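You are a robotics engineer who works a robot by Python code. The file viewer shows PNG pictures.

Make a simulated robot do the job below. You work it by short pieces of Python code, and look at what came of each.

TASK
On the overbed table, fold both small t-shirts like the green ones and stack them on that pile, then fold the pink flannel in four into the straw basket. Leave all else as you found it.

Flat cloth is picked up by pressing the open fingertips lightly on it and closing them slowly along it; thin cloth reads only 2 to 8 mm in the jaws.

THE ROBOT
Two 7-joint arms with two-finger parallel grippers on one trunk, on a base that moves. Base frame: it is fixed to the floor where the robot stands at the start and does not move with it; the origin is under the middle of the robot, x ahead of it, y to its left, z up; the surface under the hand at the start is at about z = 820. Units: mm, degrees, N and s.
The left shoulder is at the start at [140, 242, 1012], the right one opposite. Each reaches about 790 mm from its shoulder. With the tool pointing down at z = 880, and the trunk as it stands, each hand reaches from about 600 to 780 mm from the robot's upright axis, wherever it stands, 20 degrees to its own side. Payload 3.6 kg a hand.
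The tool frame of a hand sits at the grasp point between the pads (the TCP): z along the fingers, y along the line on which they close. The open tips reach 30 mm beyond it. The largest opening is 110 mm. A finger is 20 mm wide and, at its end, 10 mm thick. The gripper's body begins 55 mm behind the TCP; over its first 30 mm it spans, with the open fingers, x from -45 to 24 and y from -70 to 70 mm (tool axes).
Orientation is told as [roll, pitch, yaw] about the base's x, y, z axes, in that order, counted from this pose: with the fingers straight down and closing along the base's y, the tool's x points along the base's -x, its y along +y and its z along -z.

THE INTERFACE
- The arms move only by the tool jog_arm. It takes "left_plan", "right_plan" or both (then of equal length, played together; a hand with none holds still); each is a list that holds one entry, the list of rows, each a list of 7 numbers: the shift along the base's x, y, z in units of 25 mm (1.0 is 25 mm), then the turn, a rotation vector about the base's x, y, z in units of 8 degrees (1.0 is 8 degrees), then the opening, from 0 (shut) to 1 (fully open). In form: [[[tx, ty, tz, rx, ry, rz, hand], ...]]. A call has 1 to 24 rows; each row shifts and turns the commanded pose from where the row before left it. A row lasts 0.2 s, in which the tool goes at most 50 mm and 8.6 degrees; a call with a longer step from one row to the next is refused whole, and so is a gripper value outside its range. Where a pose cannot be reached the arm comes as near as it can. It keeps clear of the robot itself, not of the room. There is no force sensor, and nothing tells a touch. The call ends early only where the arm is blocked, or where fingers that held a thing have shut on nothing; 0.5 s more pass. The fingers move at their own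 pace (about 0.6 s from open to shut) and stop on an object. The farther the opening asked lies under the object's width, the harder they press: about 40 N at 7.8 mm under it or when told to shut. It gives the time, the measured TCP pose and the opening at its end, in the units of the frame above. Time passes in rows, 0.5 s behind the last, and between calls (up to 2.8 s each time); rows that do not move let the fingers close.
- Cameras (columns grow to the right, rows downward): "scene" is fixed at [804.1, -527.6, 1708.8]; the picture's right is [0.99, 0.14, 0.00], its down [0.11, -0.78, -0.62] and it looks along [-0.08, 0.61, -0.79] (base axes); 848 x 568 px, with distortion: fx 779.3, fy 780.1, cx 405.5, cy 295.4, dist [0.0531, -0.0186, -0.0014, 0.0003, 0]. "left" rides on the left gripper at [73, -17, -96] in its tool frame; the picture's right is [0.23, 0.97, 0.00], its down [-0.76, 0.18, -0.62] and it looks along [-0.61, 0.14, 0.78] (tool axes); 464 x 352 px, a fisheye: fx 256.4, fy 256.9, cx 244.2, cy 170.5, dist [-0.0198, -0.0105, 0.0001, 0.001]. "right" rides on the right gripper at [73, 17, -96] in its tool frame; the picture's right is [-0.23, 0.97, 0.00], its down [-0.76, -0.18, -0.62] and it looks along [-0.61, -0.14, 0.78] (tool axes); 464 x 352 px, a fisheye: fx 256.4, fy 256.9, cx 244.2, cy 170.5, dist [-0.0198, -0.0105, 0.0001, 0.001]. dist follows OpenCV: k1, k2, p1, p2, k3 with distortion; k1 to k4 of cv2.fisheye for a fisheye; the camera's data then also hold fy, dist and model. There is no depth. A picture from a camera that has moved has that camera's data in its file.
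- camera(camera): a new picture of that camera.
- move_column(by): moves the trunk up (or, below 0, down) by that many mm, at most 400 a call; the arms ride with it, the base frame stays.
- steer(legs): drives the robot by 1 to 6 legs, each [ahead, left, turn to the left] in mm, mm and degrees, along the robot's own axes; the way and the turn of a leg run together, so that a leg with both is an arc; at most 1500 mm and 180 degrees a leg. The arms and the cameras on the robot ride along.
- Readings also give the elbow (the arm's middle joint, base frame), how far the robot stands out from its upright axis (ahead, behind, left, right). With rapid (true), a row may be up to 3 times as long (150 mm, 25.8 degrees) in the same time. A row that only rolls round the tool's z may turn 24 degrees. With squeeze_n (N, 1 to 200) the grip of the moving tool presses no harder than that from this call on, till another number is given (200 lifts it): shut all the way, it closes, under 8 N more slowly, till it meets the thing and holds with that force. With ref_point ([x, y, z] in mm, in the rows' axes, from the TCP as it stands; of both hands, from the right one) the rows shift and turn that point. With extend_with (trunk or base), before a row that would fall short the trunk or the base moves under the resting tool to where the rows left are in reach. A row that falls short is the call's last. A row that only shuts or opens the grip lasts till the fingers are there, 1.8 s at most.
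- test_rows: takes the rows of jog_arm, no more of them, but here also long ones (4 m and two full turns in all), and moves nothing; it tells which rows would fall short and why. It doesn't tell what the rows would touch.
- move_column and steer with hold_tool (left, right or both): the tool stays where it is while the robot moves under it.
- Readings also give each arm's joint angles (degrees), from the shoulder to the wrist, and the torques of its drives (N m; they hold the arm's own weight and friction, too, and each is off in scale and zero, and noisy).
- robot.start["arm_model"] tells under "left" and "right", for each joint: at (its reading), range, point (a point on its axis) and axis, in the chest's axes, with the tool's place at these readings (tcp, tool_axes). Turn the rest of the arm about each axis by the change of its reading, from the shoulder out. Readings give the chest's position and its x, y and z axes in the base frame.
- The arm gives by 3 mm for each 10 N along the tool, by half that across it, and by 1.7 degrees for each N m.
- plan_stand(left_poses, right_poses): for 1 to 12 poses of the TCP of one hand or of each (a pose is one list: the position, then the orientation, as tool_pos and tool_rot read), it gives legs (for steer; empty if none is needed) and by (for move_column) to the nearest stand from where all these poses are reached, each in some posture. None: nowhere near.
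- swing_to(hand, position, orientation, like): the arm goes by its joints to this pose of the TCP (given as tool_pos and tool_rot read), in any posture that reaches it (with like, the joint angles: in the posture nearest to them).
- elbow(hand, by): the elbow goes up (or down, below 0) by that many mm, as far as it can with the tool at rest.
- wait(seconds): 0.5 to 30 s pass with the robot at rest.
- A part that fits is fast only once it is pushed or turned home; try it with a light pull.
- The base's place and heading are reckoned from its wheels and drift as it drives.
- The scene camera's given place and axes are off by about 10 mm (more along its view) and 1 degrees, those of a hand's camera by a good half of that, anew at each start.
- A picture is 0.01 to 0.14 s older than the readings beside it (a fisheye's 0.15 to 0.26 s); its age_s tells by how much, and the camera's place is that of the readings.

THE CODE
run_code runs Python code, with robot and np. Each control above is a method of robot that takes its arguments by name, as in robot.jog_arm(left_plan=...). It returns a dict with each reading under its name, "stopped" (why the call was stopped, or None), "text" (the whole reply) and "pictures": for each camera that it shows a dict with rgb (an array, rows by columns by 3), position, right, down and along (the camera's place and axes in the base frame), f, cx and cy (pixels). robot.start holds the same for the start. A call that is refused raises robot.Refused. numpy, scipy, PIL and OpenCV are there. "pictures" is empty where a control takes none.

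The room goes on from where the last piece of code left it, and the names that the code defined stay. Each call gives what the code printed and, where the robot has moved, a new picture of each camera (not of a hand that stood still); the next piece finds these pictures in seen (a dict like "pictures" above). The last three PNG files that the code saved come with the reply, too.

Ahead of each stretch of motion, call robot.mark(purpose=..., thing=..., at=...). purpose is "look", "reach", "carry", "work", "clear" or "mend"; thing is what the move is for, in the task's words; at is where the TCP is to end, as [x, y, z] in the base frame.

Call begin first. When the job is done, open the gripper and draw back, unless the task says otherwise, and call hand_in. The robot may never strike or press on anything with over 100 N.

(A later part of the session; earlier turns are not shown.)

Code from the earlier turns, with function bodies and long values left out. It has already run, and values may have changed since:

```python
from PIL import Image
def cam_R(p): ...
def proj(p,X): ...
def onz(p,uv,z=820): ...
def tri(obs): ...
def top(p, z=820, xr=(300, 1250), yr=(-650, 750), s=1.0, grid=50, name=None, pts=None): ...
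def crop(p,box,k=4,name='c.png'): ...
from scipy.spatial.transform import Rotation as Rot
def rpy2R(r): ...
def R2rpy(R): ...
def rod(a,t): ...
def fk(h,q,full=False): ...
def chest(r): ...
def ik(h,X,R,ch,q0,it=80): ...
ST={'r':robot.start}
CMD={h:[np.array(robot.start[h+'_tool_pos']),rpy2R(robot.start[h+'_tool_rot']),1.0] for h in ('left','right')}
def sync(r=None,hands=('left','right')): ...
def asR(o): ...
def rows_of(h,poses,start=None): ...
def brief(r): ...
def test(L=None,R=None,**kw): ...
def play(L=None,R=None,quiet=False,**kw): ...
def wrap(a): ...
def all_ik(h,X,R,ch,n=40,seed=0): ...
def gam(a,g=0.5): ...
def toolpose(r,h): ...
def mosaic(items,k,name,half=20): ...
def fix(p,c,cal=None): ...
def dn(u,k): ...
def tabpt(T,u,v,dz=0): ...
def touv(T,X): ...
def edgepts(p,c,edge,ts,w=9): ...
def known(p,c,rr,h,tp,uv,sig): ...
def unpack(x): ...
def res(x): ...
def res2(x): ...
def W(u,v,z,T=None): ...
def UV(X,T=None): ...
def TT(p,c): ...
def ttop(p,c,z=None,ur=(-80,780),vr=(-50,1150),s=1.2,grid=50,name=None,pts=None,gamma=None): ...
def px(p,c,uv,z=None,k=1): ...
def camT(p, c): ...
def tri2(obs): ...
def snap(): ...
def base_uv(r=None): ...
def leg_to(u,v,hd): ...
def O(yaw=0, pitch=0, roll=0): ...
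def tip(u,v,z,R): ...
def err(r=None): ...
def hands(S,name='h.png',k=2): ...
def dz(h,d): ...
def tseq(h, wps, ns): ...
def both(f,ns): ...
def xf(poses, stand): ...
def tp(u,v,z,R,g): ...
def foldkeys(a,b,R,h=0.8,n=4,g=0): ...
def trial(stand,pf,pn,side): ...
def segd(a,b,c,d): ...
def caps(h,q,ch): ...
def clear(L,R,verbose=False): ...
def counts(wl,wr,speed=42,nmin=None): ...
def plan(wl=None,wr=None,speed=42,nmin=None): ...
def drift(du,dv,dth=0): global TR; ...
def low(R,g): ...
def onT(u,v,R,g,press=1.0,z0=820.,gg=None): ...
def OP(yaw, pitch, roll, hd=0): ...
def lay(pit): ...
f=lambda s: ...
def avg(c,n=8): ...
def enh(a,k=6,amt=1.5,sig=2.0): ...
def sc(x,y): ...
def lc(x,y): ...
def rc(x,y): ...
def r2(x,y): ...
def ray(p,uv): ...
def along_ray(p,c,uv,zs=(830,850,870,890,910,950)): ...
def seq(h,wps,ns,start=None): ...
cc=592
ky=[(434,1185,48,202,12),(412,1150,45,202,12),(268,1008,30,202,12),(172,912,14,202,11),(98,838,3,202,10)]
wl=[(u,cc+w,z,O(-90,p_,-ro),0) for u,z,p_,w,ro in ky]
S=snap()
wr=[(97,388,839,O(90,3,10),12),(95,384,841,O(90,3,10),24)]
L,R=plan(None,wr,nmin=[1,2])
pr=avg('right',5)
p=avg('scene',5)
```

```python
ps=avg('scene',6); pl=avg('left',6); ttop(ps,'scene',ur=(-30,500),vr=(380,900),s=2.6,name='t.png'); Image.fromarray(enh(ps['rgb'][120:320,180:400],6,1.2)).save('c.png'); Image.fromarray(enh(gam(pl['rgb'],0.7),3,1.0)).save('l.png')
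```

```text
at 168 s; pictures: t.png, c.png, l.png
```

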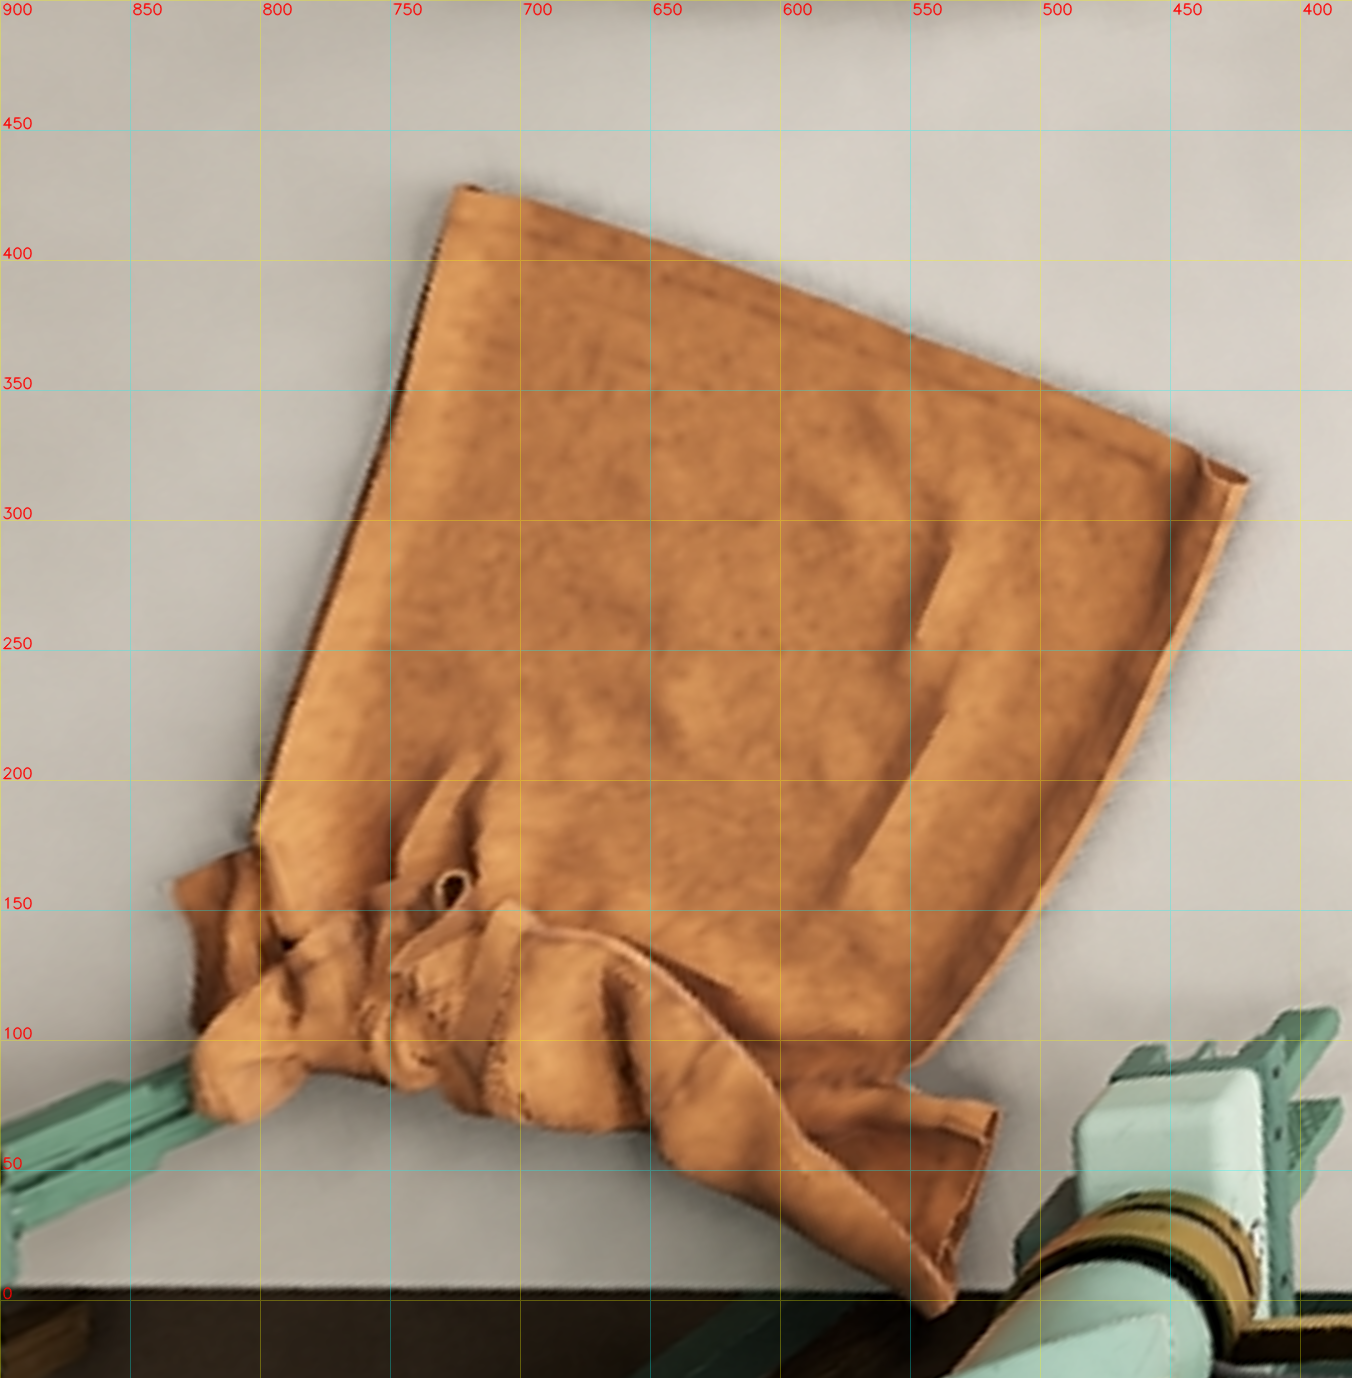

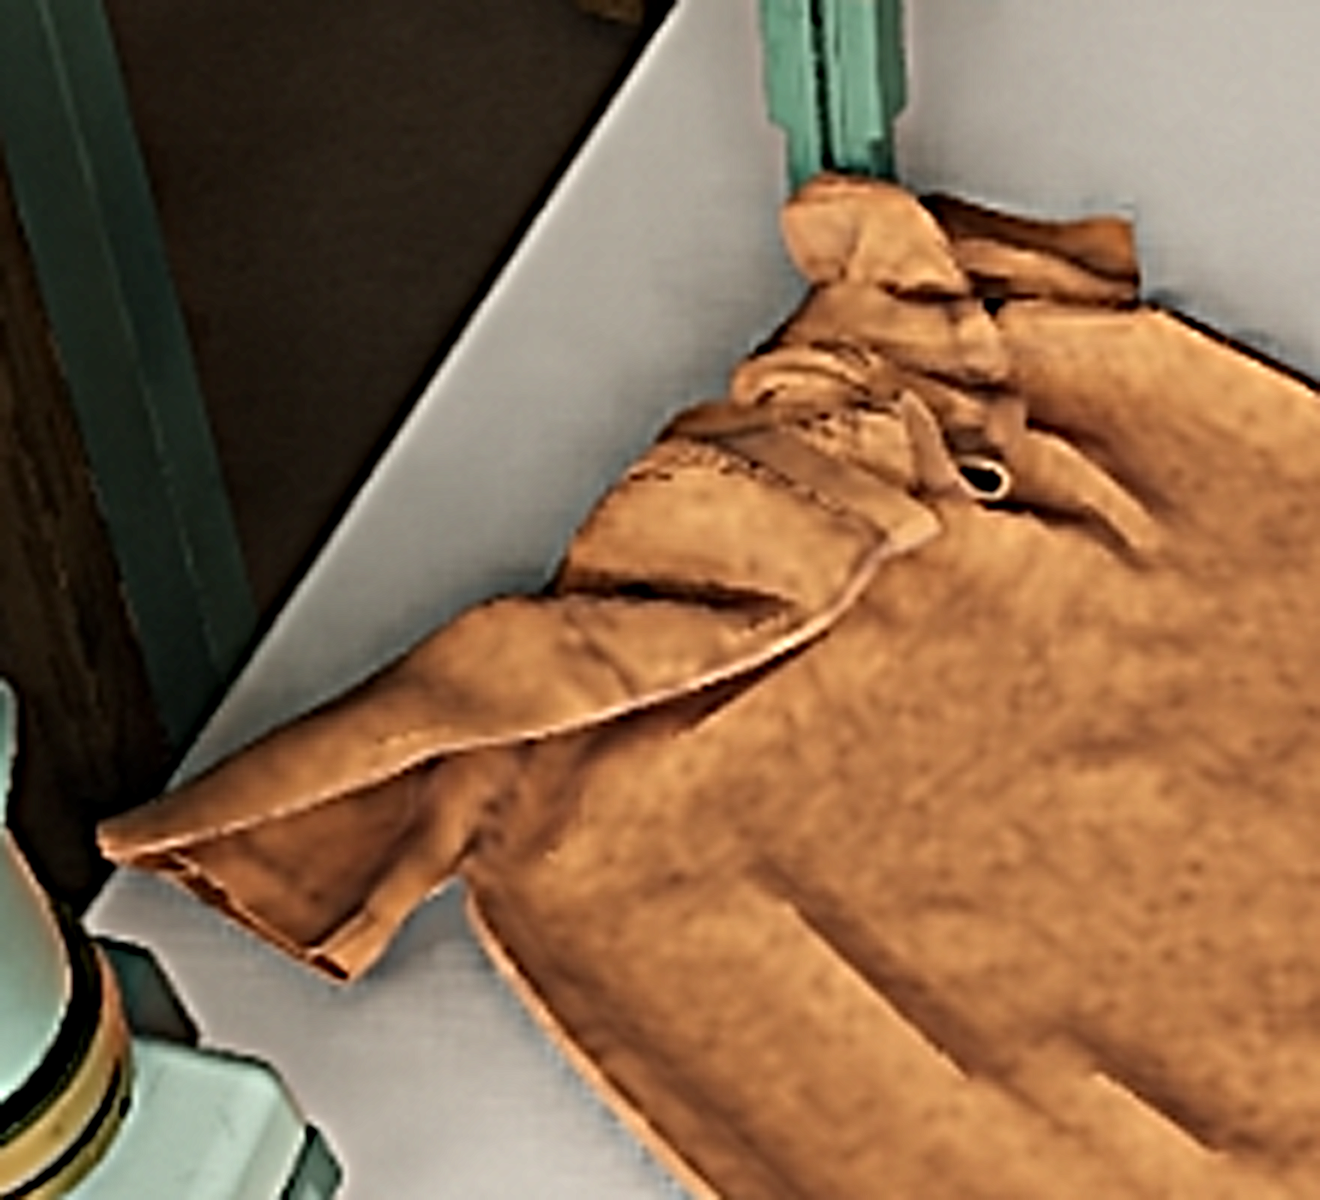

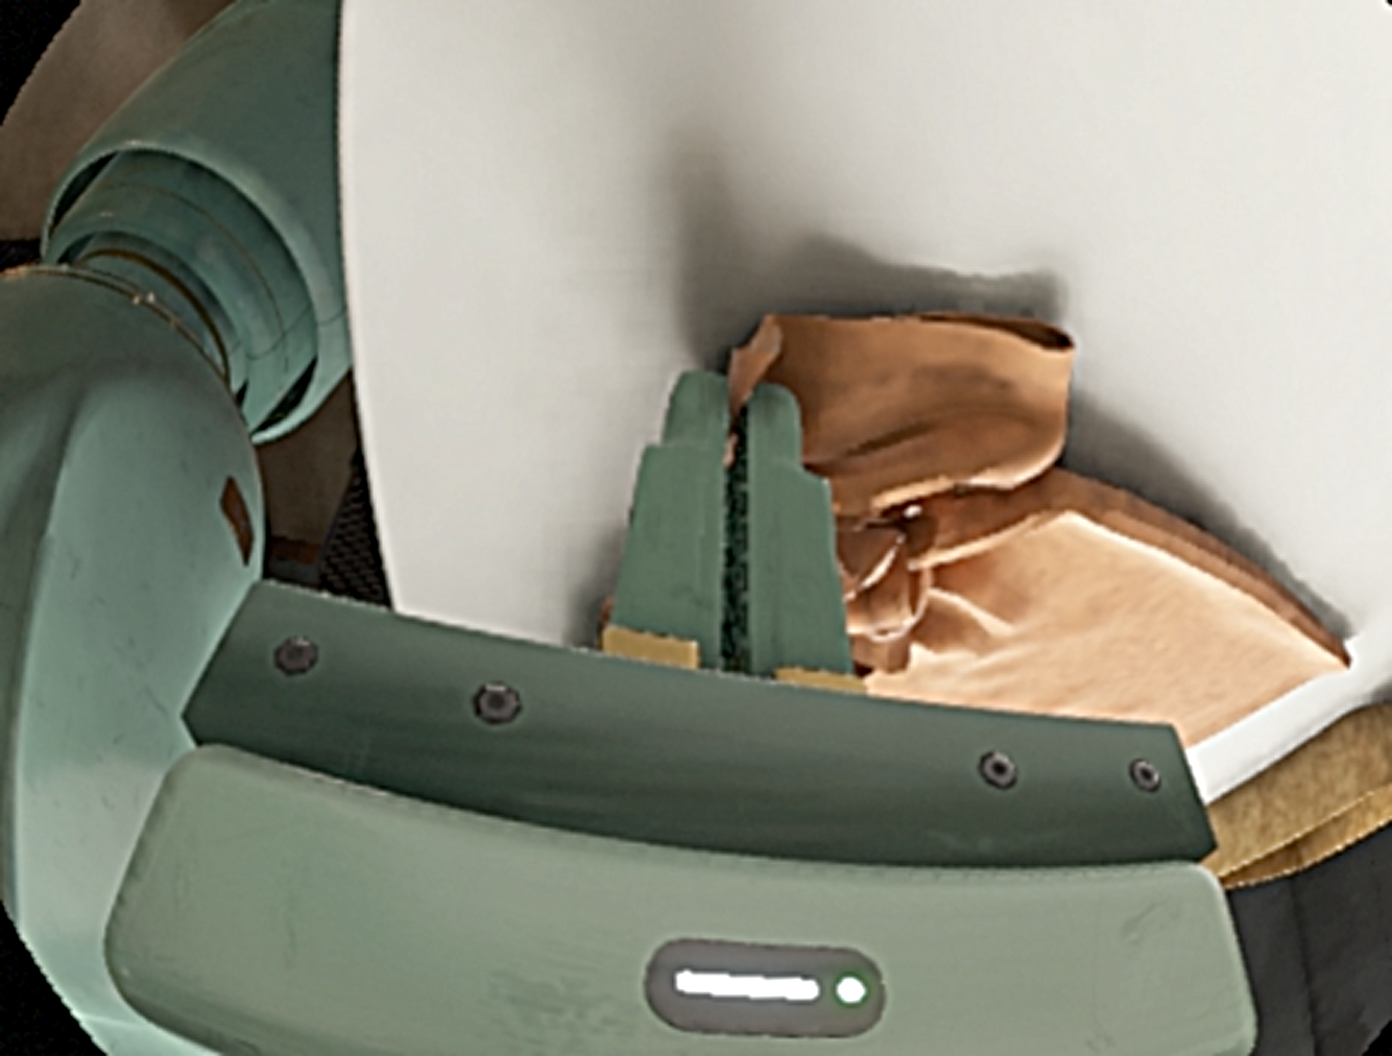

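```python
wr=[(85,420,890,O(80,2,10),36),(62,500,915,O(60,0,8),44)]
L,R=plan(None,wr); print(len(R),test(None,R),clear(None,R))
robot.mark(purpose='mend',thing='orange t-shirt',at=[float(x) for x in R[-1][0]])
r=play(None,R)
pr=avg('right',5); Image.fromarray(enh(pr['rgb'],3,0.8)).save('r.png')
```

```text
5 every row is in reach [335, 316, 284, 253, 223]
t 170.1 stopped None base [111.9, 249.9, -10.0] trunk [-131.0, 632.0]
  left [541.9, 418.7, 867.9] [3.3, -10.1, -99.5] w 2.2 q [112.0, 73.4, -82.3, 142.5, 130.4, -102.3, 12.1] elb [455.1, 729.0, 1019.9]
  right [457.1, 125.4, 944.5] [4.2, -7.0, 49.9] w 44.7 q [149.2, 29.9, -101.2, 132.8, 144.0, -79.3, 57.7] elb [404.0, -181.0, 1188.0]
at 170 s; pictures: scene, right, r.png
```

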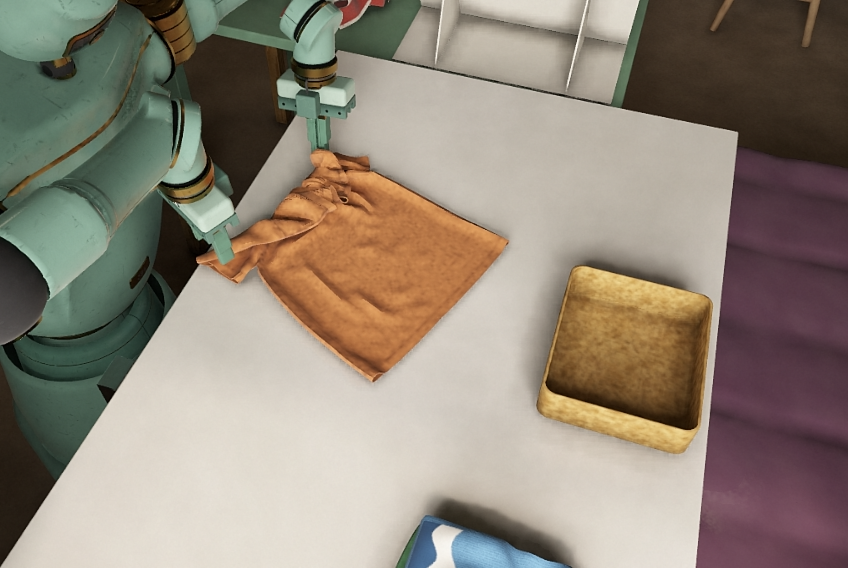

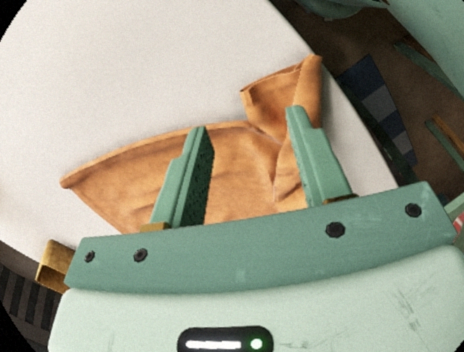

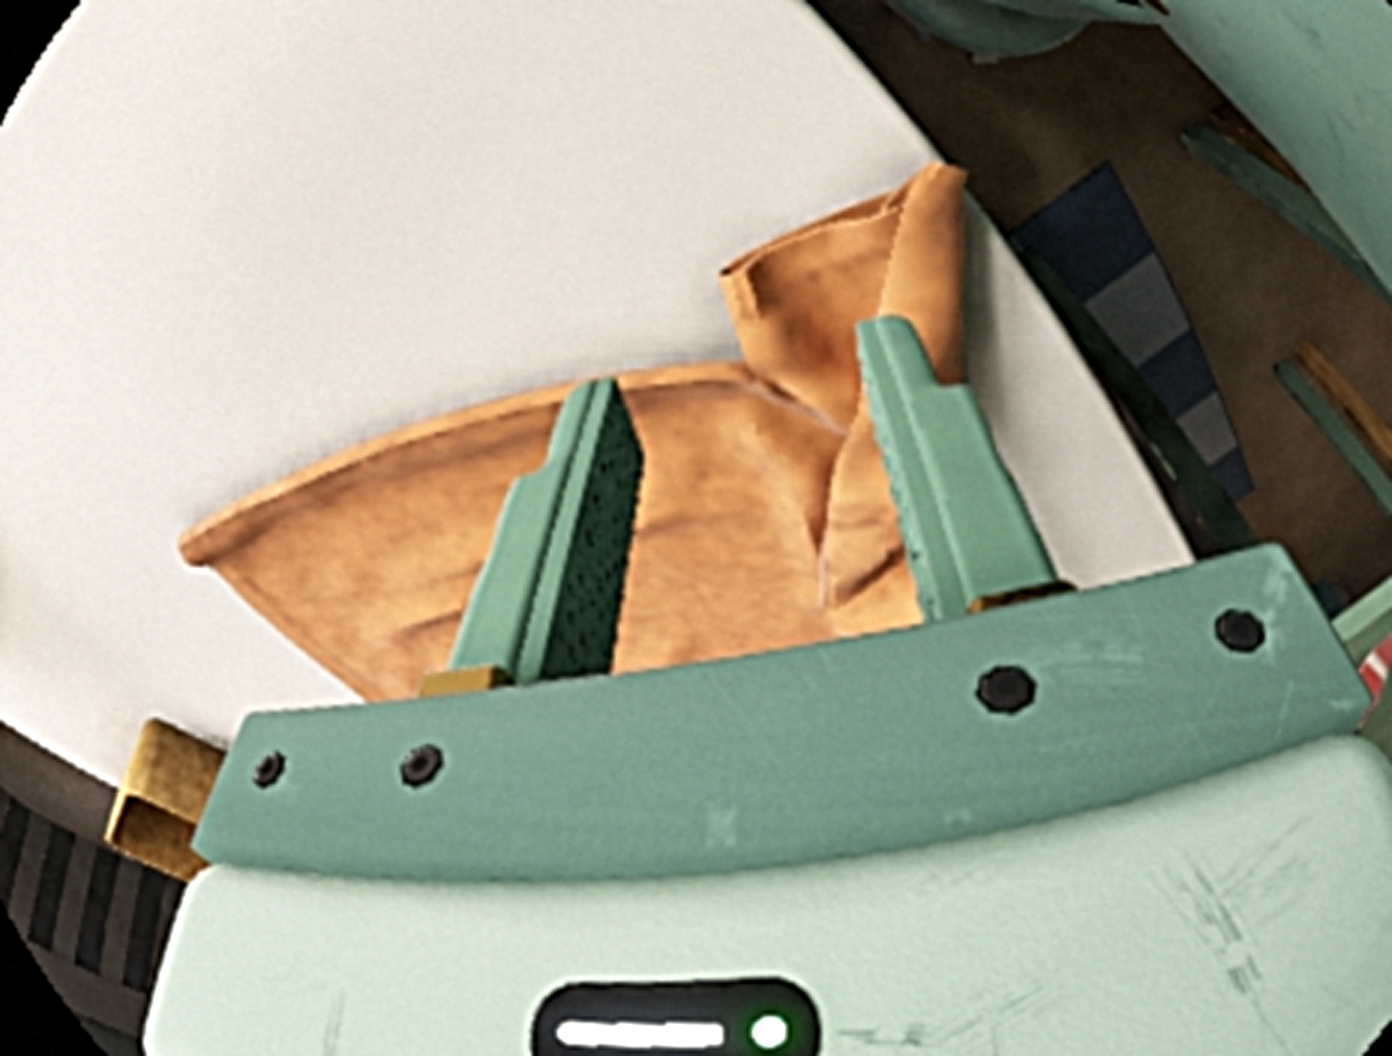

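```python
def sc2(x,y): return dn((x,y),6)+[180,120]
print('corner',tri2([(ps,'scene',sc2(100,828)),(pr,'right',r2(966,172))]))
print('corner2',tri2([(ps,'scene',sc2(108,858)),(pr,'right',r2(938,163))]))
print('cuff bottom',tri2([(ps,'scene',sc2(347,980)),(pr,'right',r2(722,272))]))
print('armpit',tri2([(ps,'scene',sc2(465,875)),(pr,'right',r2(745,365))]))
print('hem R',tri2([(ps,'scene',(374,382)),(pr,'right',r2(181,548))]))
def curve3(pa,ca,A,pb,cb,B):
    B=np.array(B,float); t=np.linspace(0,len(B)-1,120); Bi=np.c_[np.interp(t,np.arange(len(B)),B[:,0]),np.interp(t,np.arange(len(B)),B[:,1])]
    for a in A:
        best=min((tri2([(pa,ca,a),(pb,cb,b)]) for b in Bi),key=lambda x:sum(x[1])); print('  ',np.round(a,1),best)
curve3(ps,'scene',[sc2(180,838),sc2(260,815),sc2(340,785),sc2(440,752),sc2(600,715),sc2(750,660)],pr,'right',[r2(938,163),r2(905,205),r2(893,255),r2(880,312),r2(858,410),r2(835,465),r2(822,545),r2(822,600)])
```

```text
corner (array([ -2. , 540.1, 827. ]), [2.7, 2.7])
corner2 (array([  2.7, 533.8, 824. ]), [2.6, 2.6])
cuff bottom (array([ 73.9, 517.4, 822.4]), [1.6, 1.6])
armpit (array([ 90.9, 546.7, 830.6]), [1.9, 1.9])
hem R (array([318.3, 420.6, 822.9]), [1.5, 1.5])
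   [209.6 259.2] (array([ 20.2, 537.5, 831. ]), [0.1, 0.1])
   [222.9 255.4] (array([ 35.6, 550. , 831.6]), [0.1, 0.1])
   [236.2 250.4] (array([ 51.6, 562.5, 834.7]), [0.2, 0.2])
   [252.9 244.9] (array([ 71.1, 579. , 836.4]), [0.3, 0.3])
   [279.6 238.8] (array([103.9, 602.6, 837.7]), [0.2, 0.2])
   [304.6 229.6] (array([131.5, 632.8, 835.8]), [0.2, 0.2])
at 170 s; pictures: none, as the robot has not moved
```

```python
n=np.array([-0.875,0.485]); F=np.array([17.,571])
RA=O(61,0,0)
c0=F-n*26+n*18; c1=F-n*26+n*5     # inner pad 26 mm on the cloth, opening 36
wr=[(*(c0+[8,-10]),865,O(61,0,3),38),(*c0,834,RA,36),onT(*c0,RA,36,0.3),onT(*c1,RA,8,0.3,gg=0),onT(*c1,RA,8,0,gg=0),(48,535,838,O(66,0,2),0),(78,465,846,O(80,0,6),0),(92,400,842,O(88,0,8),0)]
L,R=plan(None,wr,speed=30,nmin=[2,2,1,5,1,2,3,3]); print(len(R),test(None,R),clear(None,R)); print(c0,c1)
```

```text
20 every row is in reach [202, 179, 157, 148, 141, 141, 142, 142, 143, 144, 145, 145, 160, 175, 204, 233, 261, 285, 308, 331]
[ 24.   567.12] [ 35.38 560.81]
at 170 s; pictures: scene
```

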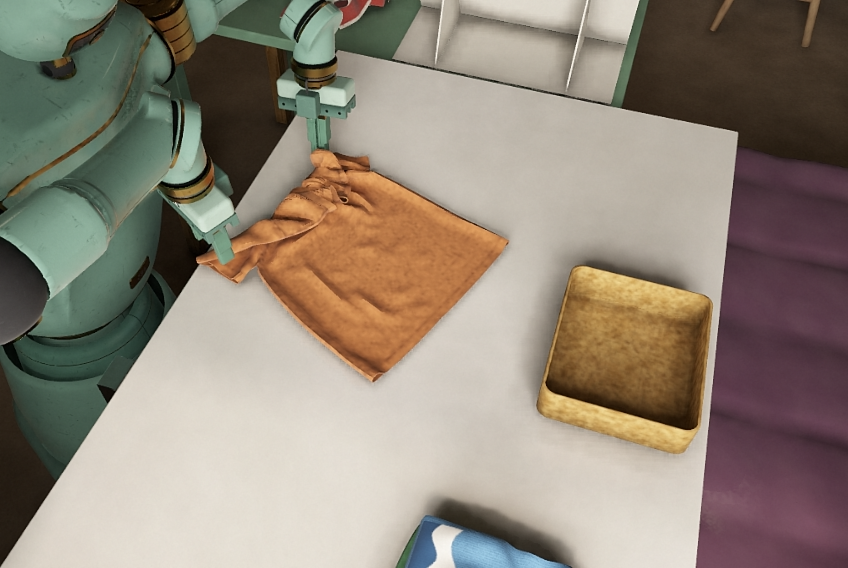

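```python
robot.mark(purpose='mend',thing='orange t-shirt',at=[float(x) for x in R[-1][0]])
r=play(None,R); err()
S=snap(); hands(S,'h.png'); p=avg('scene',4); ttop(p,'scene',ur=(-20,500),vr=(280,900),s=2.4,name='t.png')
```

```text
t 174.6 stopped None base [111.9, 249.9, -10.0] trunk [-131.0, 632.0]
  left [541.5, 418.8, 867.7] [3.3, -10.1, -99.6] w 2.2 q [111.9, 73.5, -82.3, 142.6, 130.3, -102.3, 12.1] elb [455.1, 729.0, 1019.0]
  right [469.3, 21.2, 871.0] [0.1, -8.1, 78.3] w 3.6 q [136.6, 51.8, -108.2, 140.0, 128.5, -85.2, 20.6] elb [359.0, -272.0, 1100.1]
   left cmd z 867.5 meas-cmd [-0.95  1.42  0.2 ] tq [7.97, -0.17, 4.9, -0.34, 0.04, 0.05, 0.06] w 2.2
   right cmd z 871.7 meas-cmd [ 0.01  0.53 -0.71] tq [9.46, -1.25, 6.04, -1.03, 0.11, -0.02, -0.06] w 3.6
at 175 s; pictures: scene, right, h.png, t.png
```

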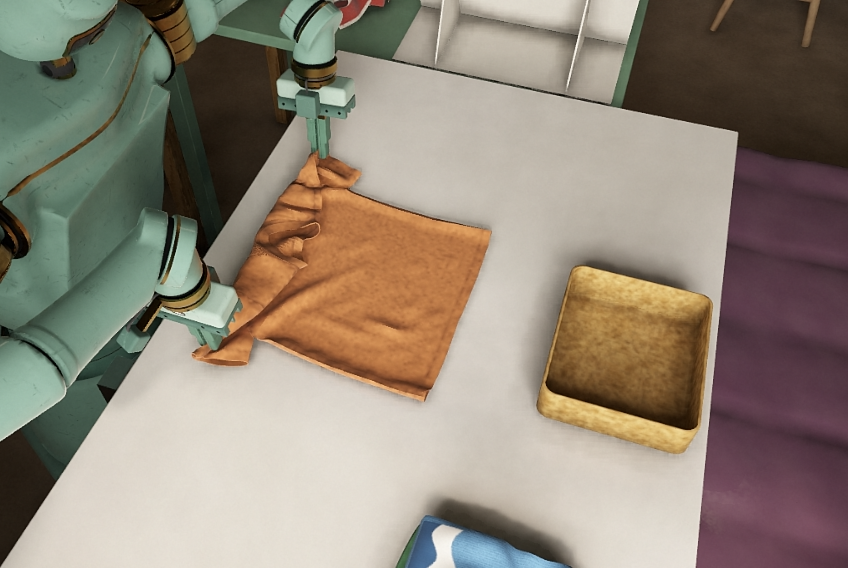

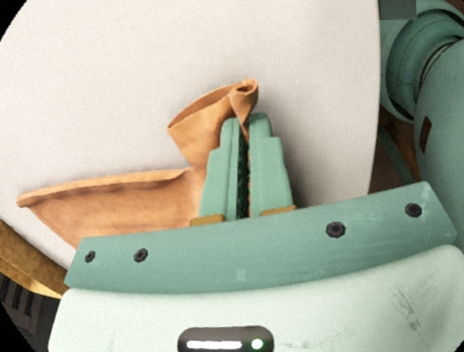

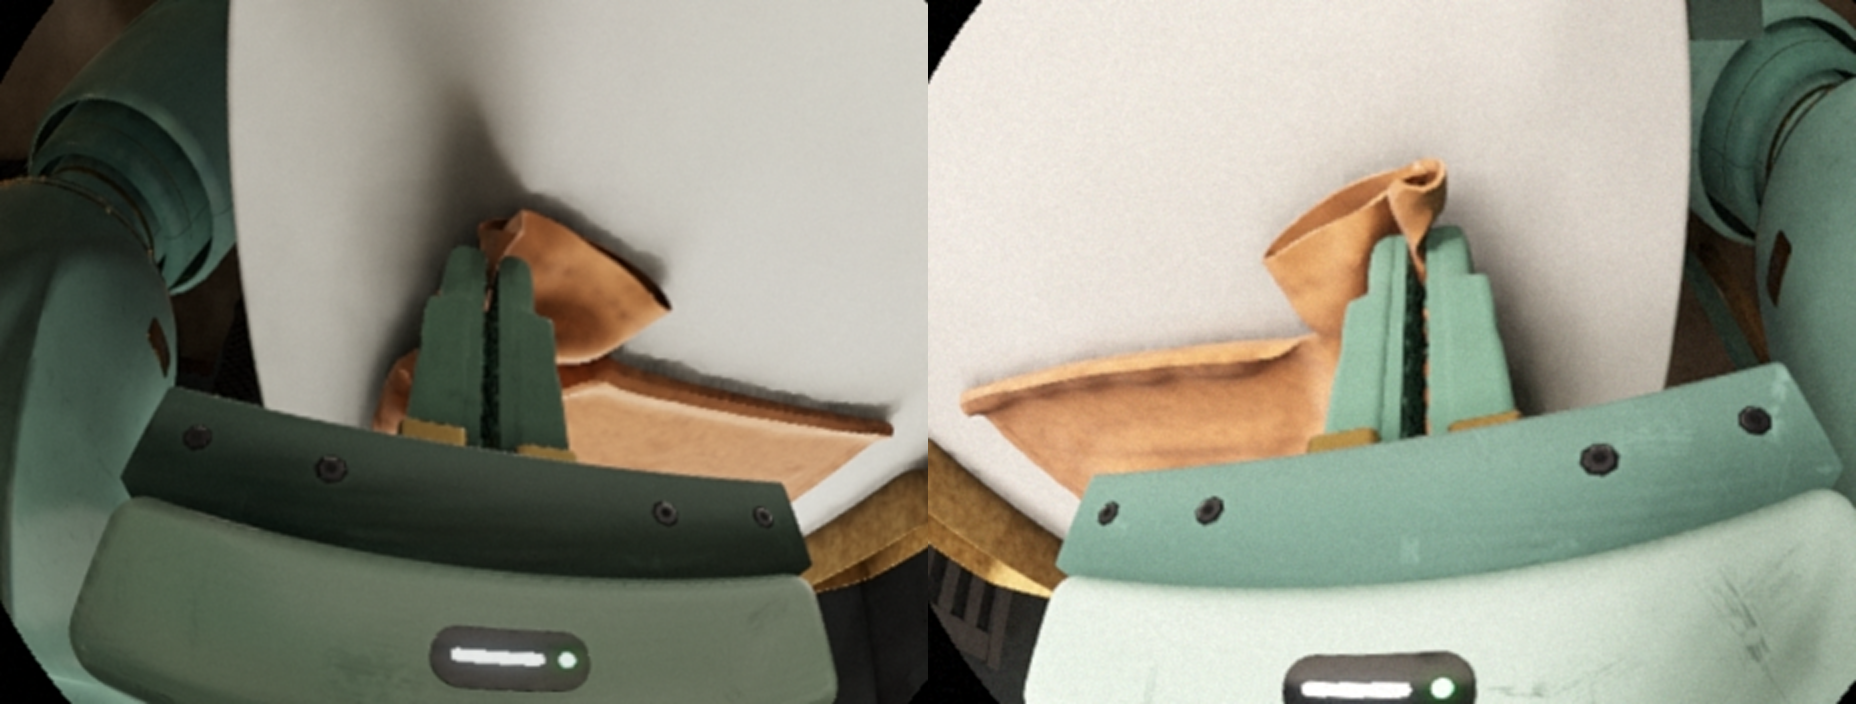

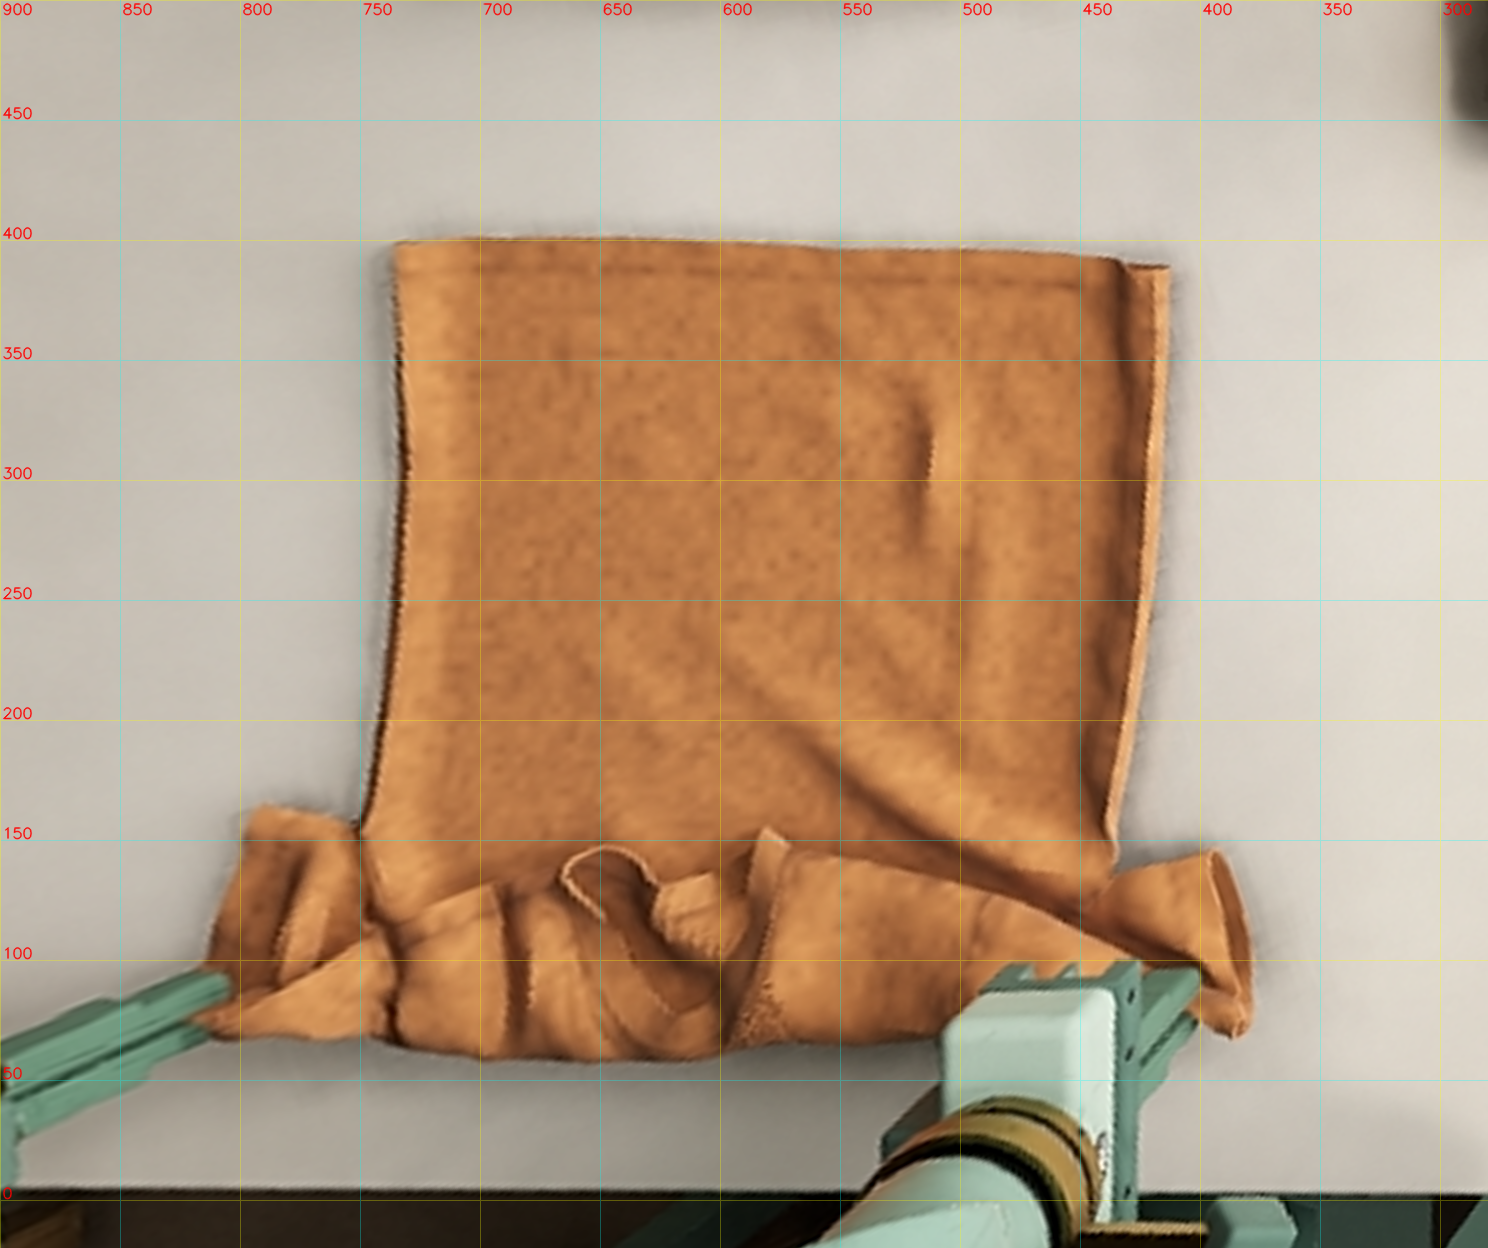

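```python
print(ST['r']['clock'],base_uv())
wl=[(102,812,846,O(-90,3,-8),0),(104,824,842,O(-90,3,-8),0)]
wr=[(96,384,848,O(90,1,8),0),(98,374,842,O(90,2,8),0)]
L,R=plan(wl,wr,nmin=[2,2]); print(len(R),test(L,R))
robot.mark(purpose='work',thing='orange t-shirt',at=[float(x) for x in R[-1][0]])
r=play(L,R); err()
S=snap(); hands(S,'h.png'); p=avg('scene',4); ttop(p,'scene',ur=(-20,500),vr=(280,900),s=2.4,name='t.png')
```

```text
174.6 [-299.25  560.74   -0.18]
4 every row is in reach
t 176.2 stopped None base [111.9, 249.9, -10.0] trunk [-131.0, 632.0]
  left [552.5, 445.2, 871.3] [3.2, -7.9, -99.5] w 2.2 q [112.4, 77.1, -82.0, 140.3, 132.9, -106.3, 8.2] elb [438.1, 739.0, 1020.0]
  right [469.7, -5.2, 871.4] [-1.7, -8.0, 80.3] w 3.6 q [136.7, 57.9, -108.5, 140.8, 128.1, -88.1, 15.5] elb [332.9, -288.9, 1089.0]
   left cmd z 871.7 meas-cmd [-0.81  0.3  -0.37] tq [8.01, -0.07, 4.91, -0.42, 0.07, -0.18, 0.03] w 2.2
   right cmd z 871.7 meas-cmd [-0.04  0.59 -0.29] tq [9.16, -1.48, 6.13, -0.93, -0.01, -0.12, -0.05] w 3.6
at 176 s; pictures: scene, right, left, h.png, t.png
```

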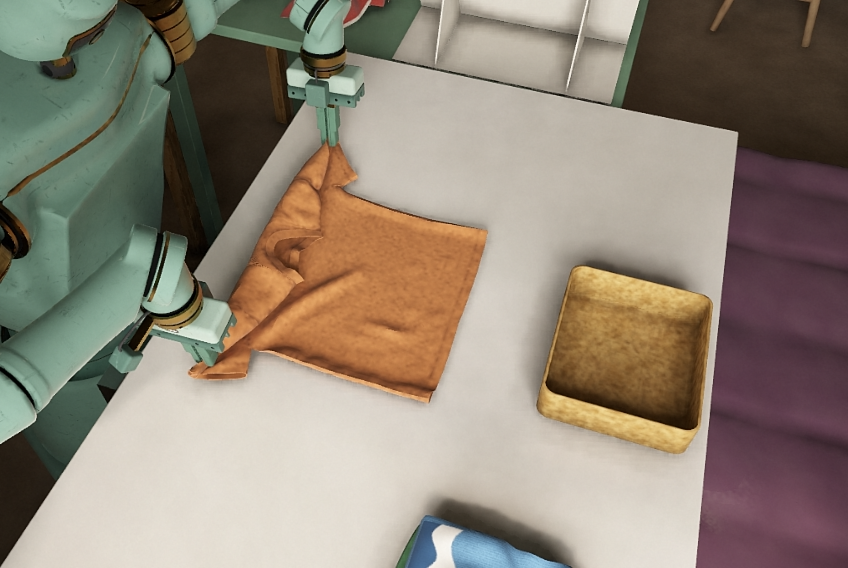

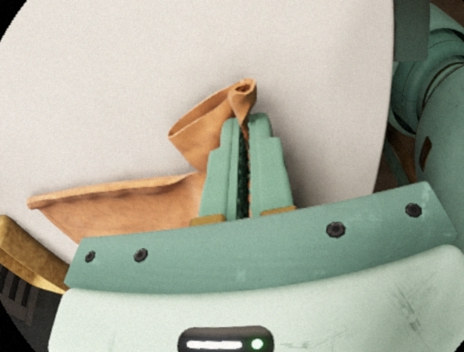

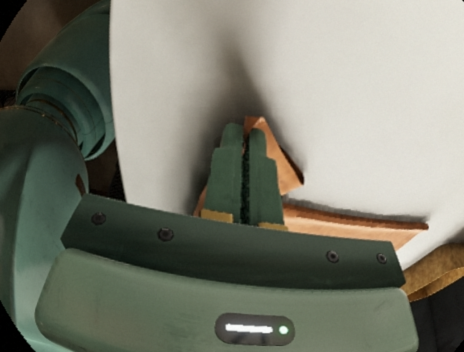

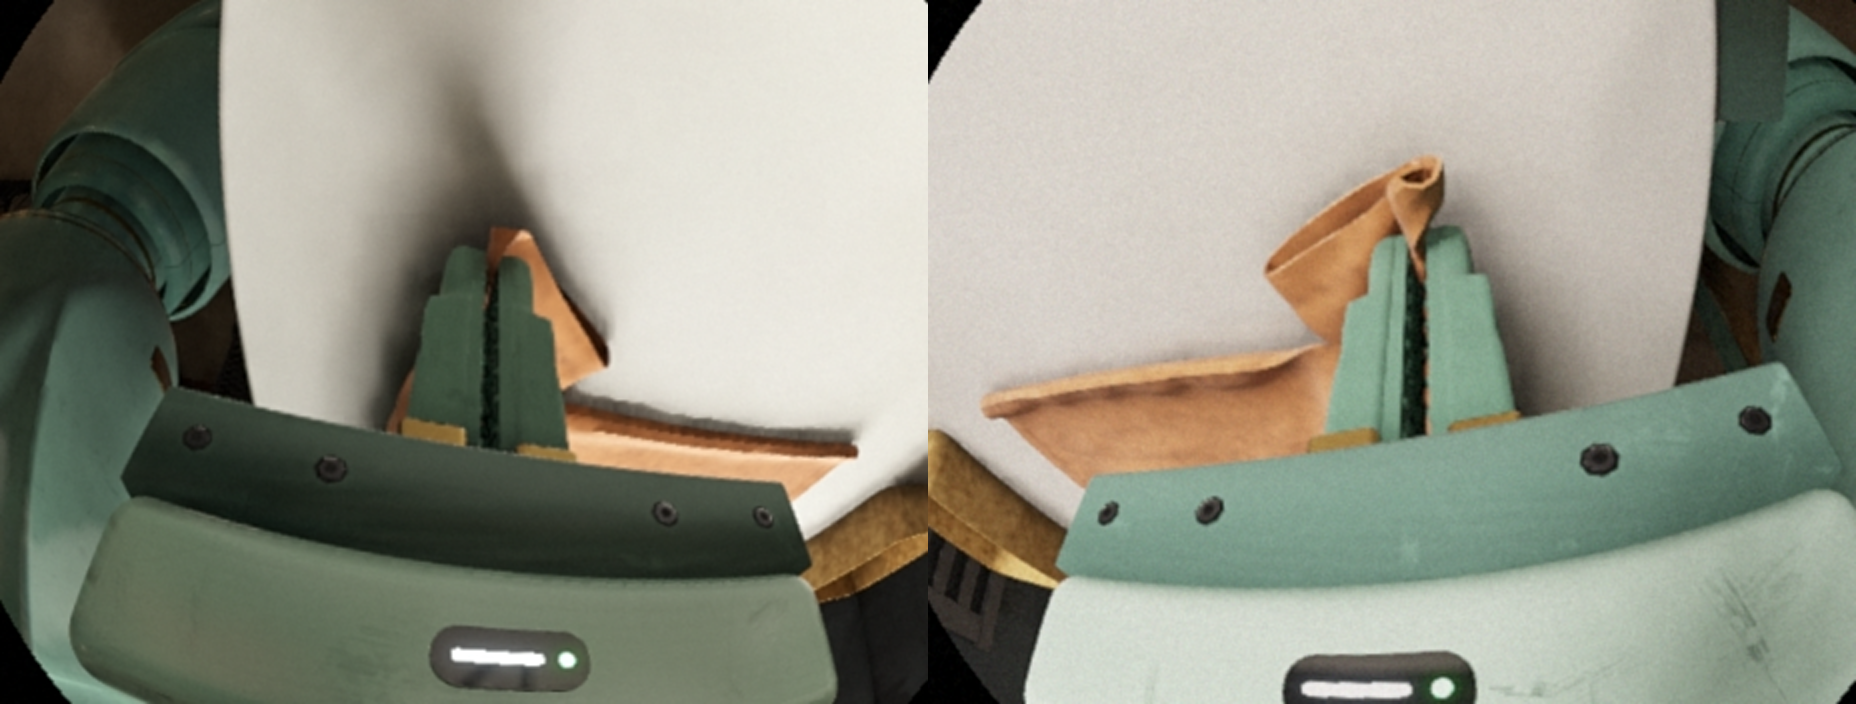

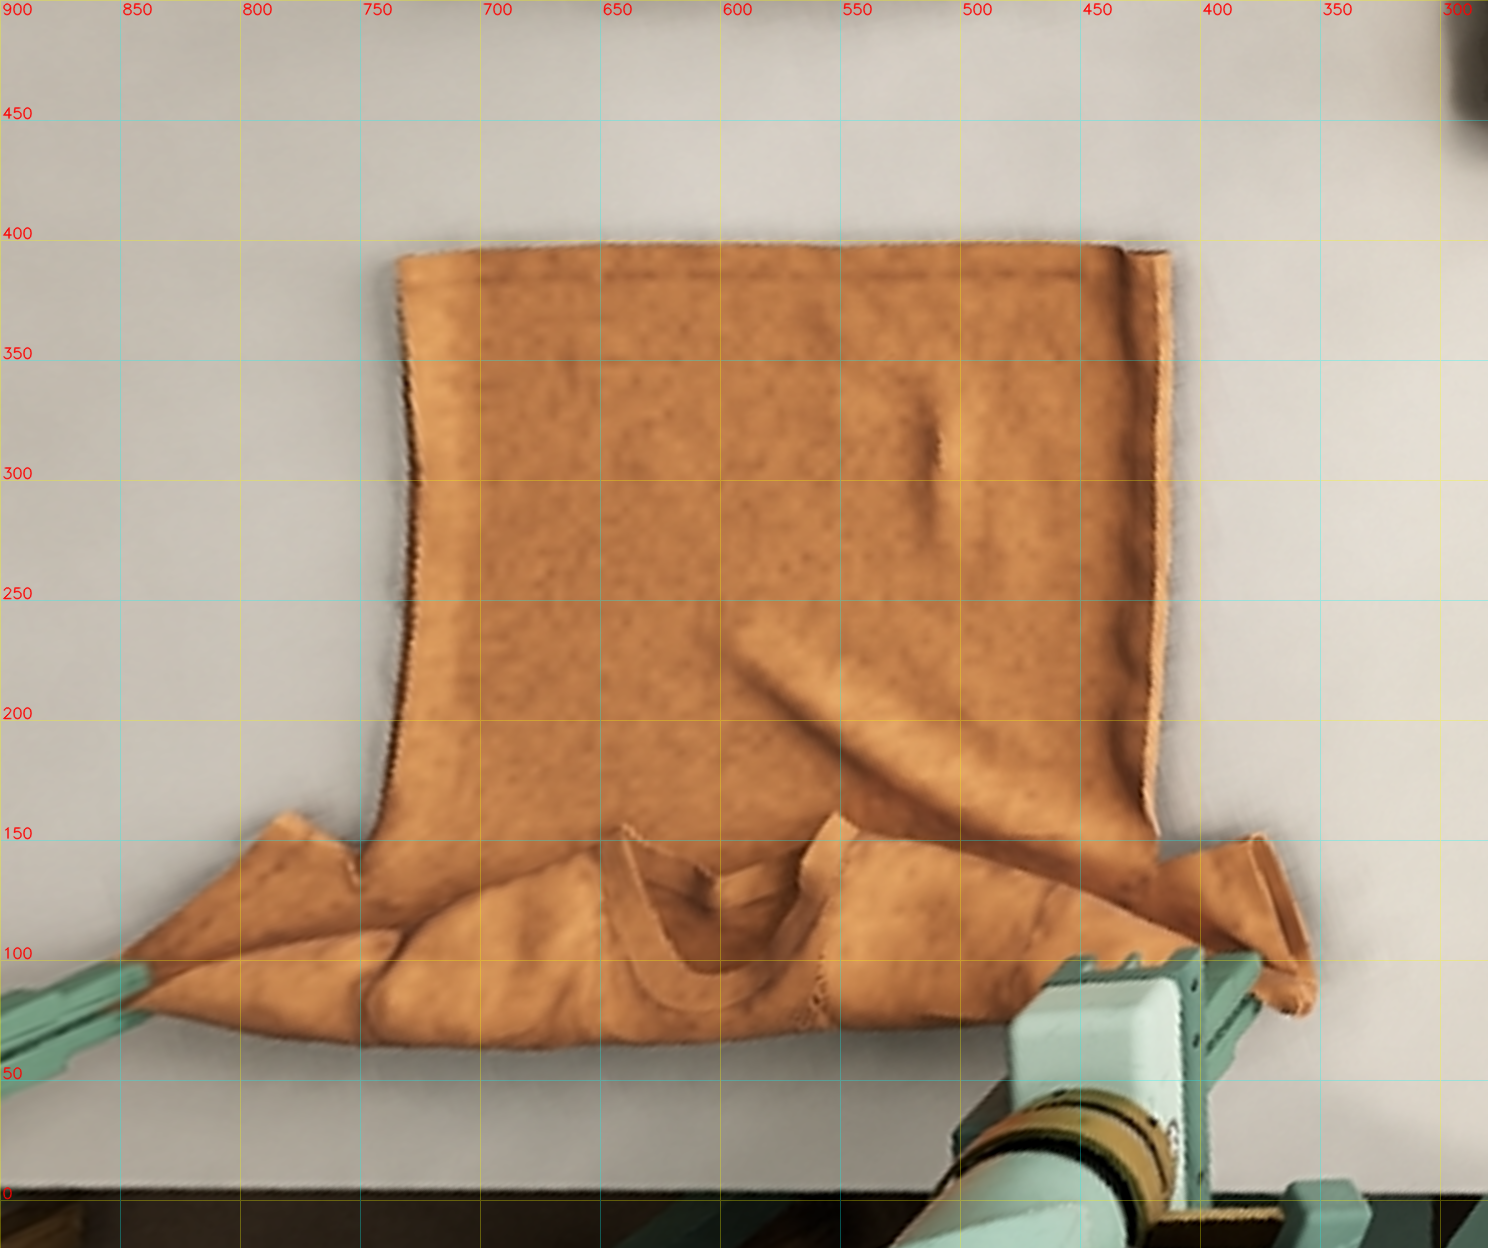

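```python
cc=577
RLp=O(-90,12,-12); RRp=O(90,12,12)
wl=[(100,818,830,O(-90,2,-8),0),(97,818,830,O(-90,2,-8),26),(100,822,872,O(-90,3,-8),26),(215,750,885,O(-90,8,-10),22),(335,cc+92,850,RLp,16),onT(345,cc+88,RLp,16,1.5),onT(345,cc+88,RLp,16,1.5),onT(408,cc+90,RLp,16,1.5),(406,cc+90,845,RLp,20),(330,cc+96,900,O(-90,8,-14),36),(235,cc+104,905,O(-90,0,-16),40)]
wr=[(96,378,830,O(90,2,8),0),(93,378,830,O(90,2,8),26),(96,374,872,O(90,3,8),26),(215,425,885,O(90,8,10),22),(335,cc-92,850,RRp,16),onT(345,cc-88,RRp,16,1.5),onT(345,cc-88,RRp,16,1.5),onT(408,cc-90,RRp,16,1.5),(406,cc-90,845,RRp,20),(330,cc-96,900,O(90,8,14),36),(235,cc-104,905,O(90,0,16),40)]
nm=[1,2,2,3,3,2,1,4,1,2,2]
L,R=plan(wl,wr,speed=48,nmin=nm); ns=counts(wl,wr,48,nm); print(ns,len(R),test(L[:24],R[:24]),clear(L,R))
```

```text
[1, np.int64(2), np.int64(2), 3, 4, np.int64(2), 1, np.int64(4), 1, 2, 2] 24 every row is in reach [371, 371, 371, 375, 379, 342, 304, 266, 233, 200, 167, 135, 131, 127, 127, 127, 128, 130, 131, 131, 142, 153, 162, 170]
at 176 s; pictures: scene
```

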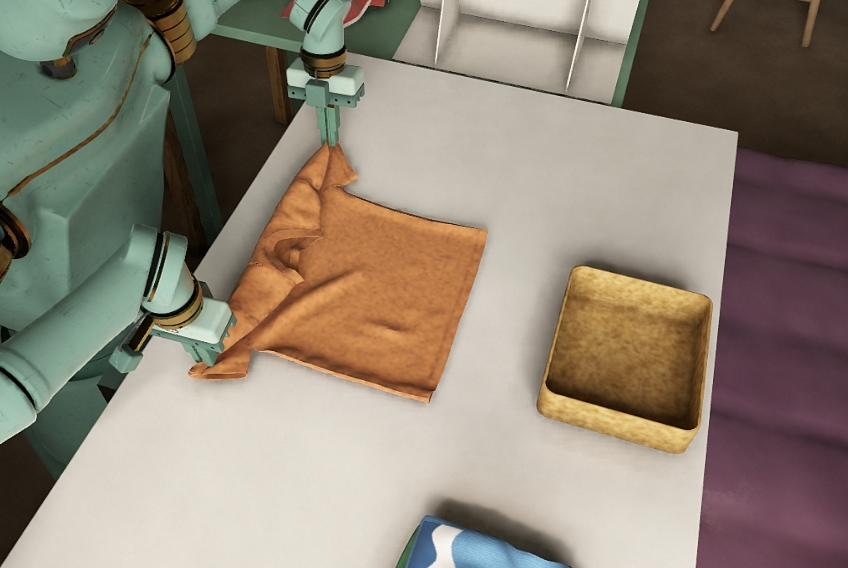

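```python
robot.mark(purpose='clear',thing='orange t-shirt',at=[float(x) for x in R[11][0]])
r=play(L[:12],R[:12])
p=avg('scene',4); ttop(p,'scene',ur=(-20,500),vr=(280,900),s=2.2,name='t.png')
```

```text
t 179.3 stopped None base [111.9, 249.9, -10.0] trunk [-131.0, 632.0]
  left [749.0, 256.3, 879.3] [12.2, -11.9, -99.5] w 15.8 q [109.8, 32.9, -81.6, 92.6, 115.8, -98.7, 1.8] elb [589.2, 558.0, 1015.0]
  right [716.7, 62.6, 878.4] [-11.8, -12.1, 80.0] w 17.2 q [123.5, 26.5, -101.3, 89.1, 120.9, -81.8, -3.3] elb [468.1, -173.8, 1075.2]
at 179 s; pictures: scene, right, left, t.png
```

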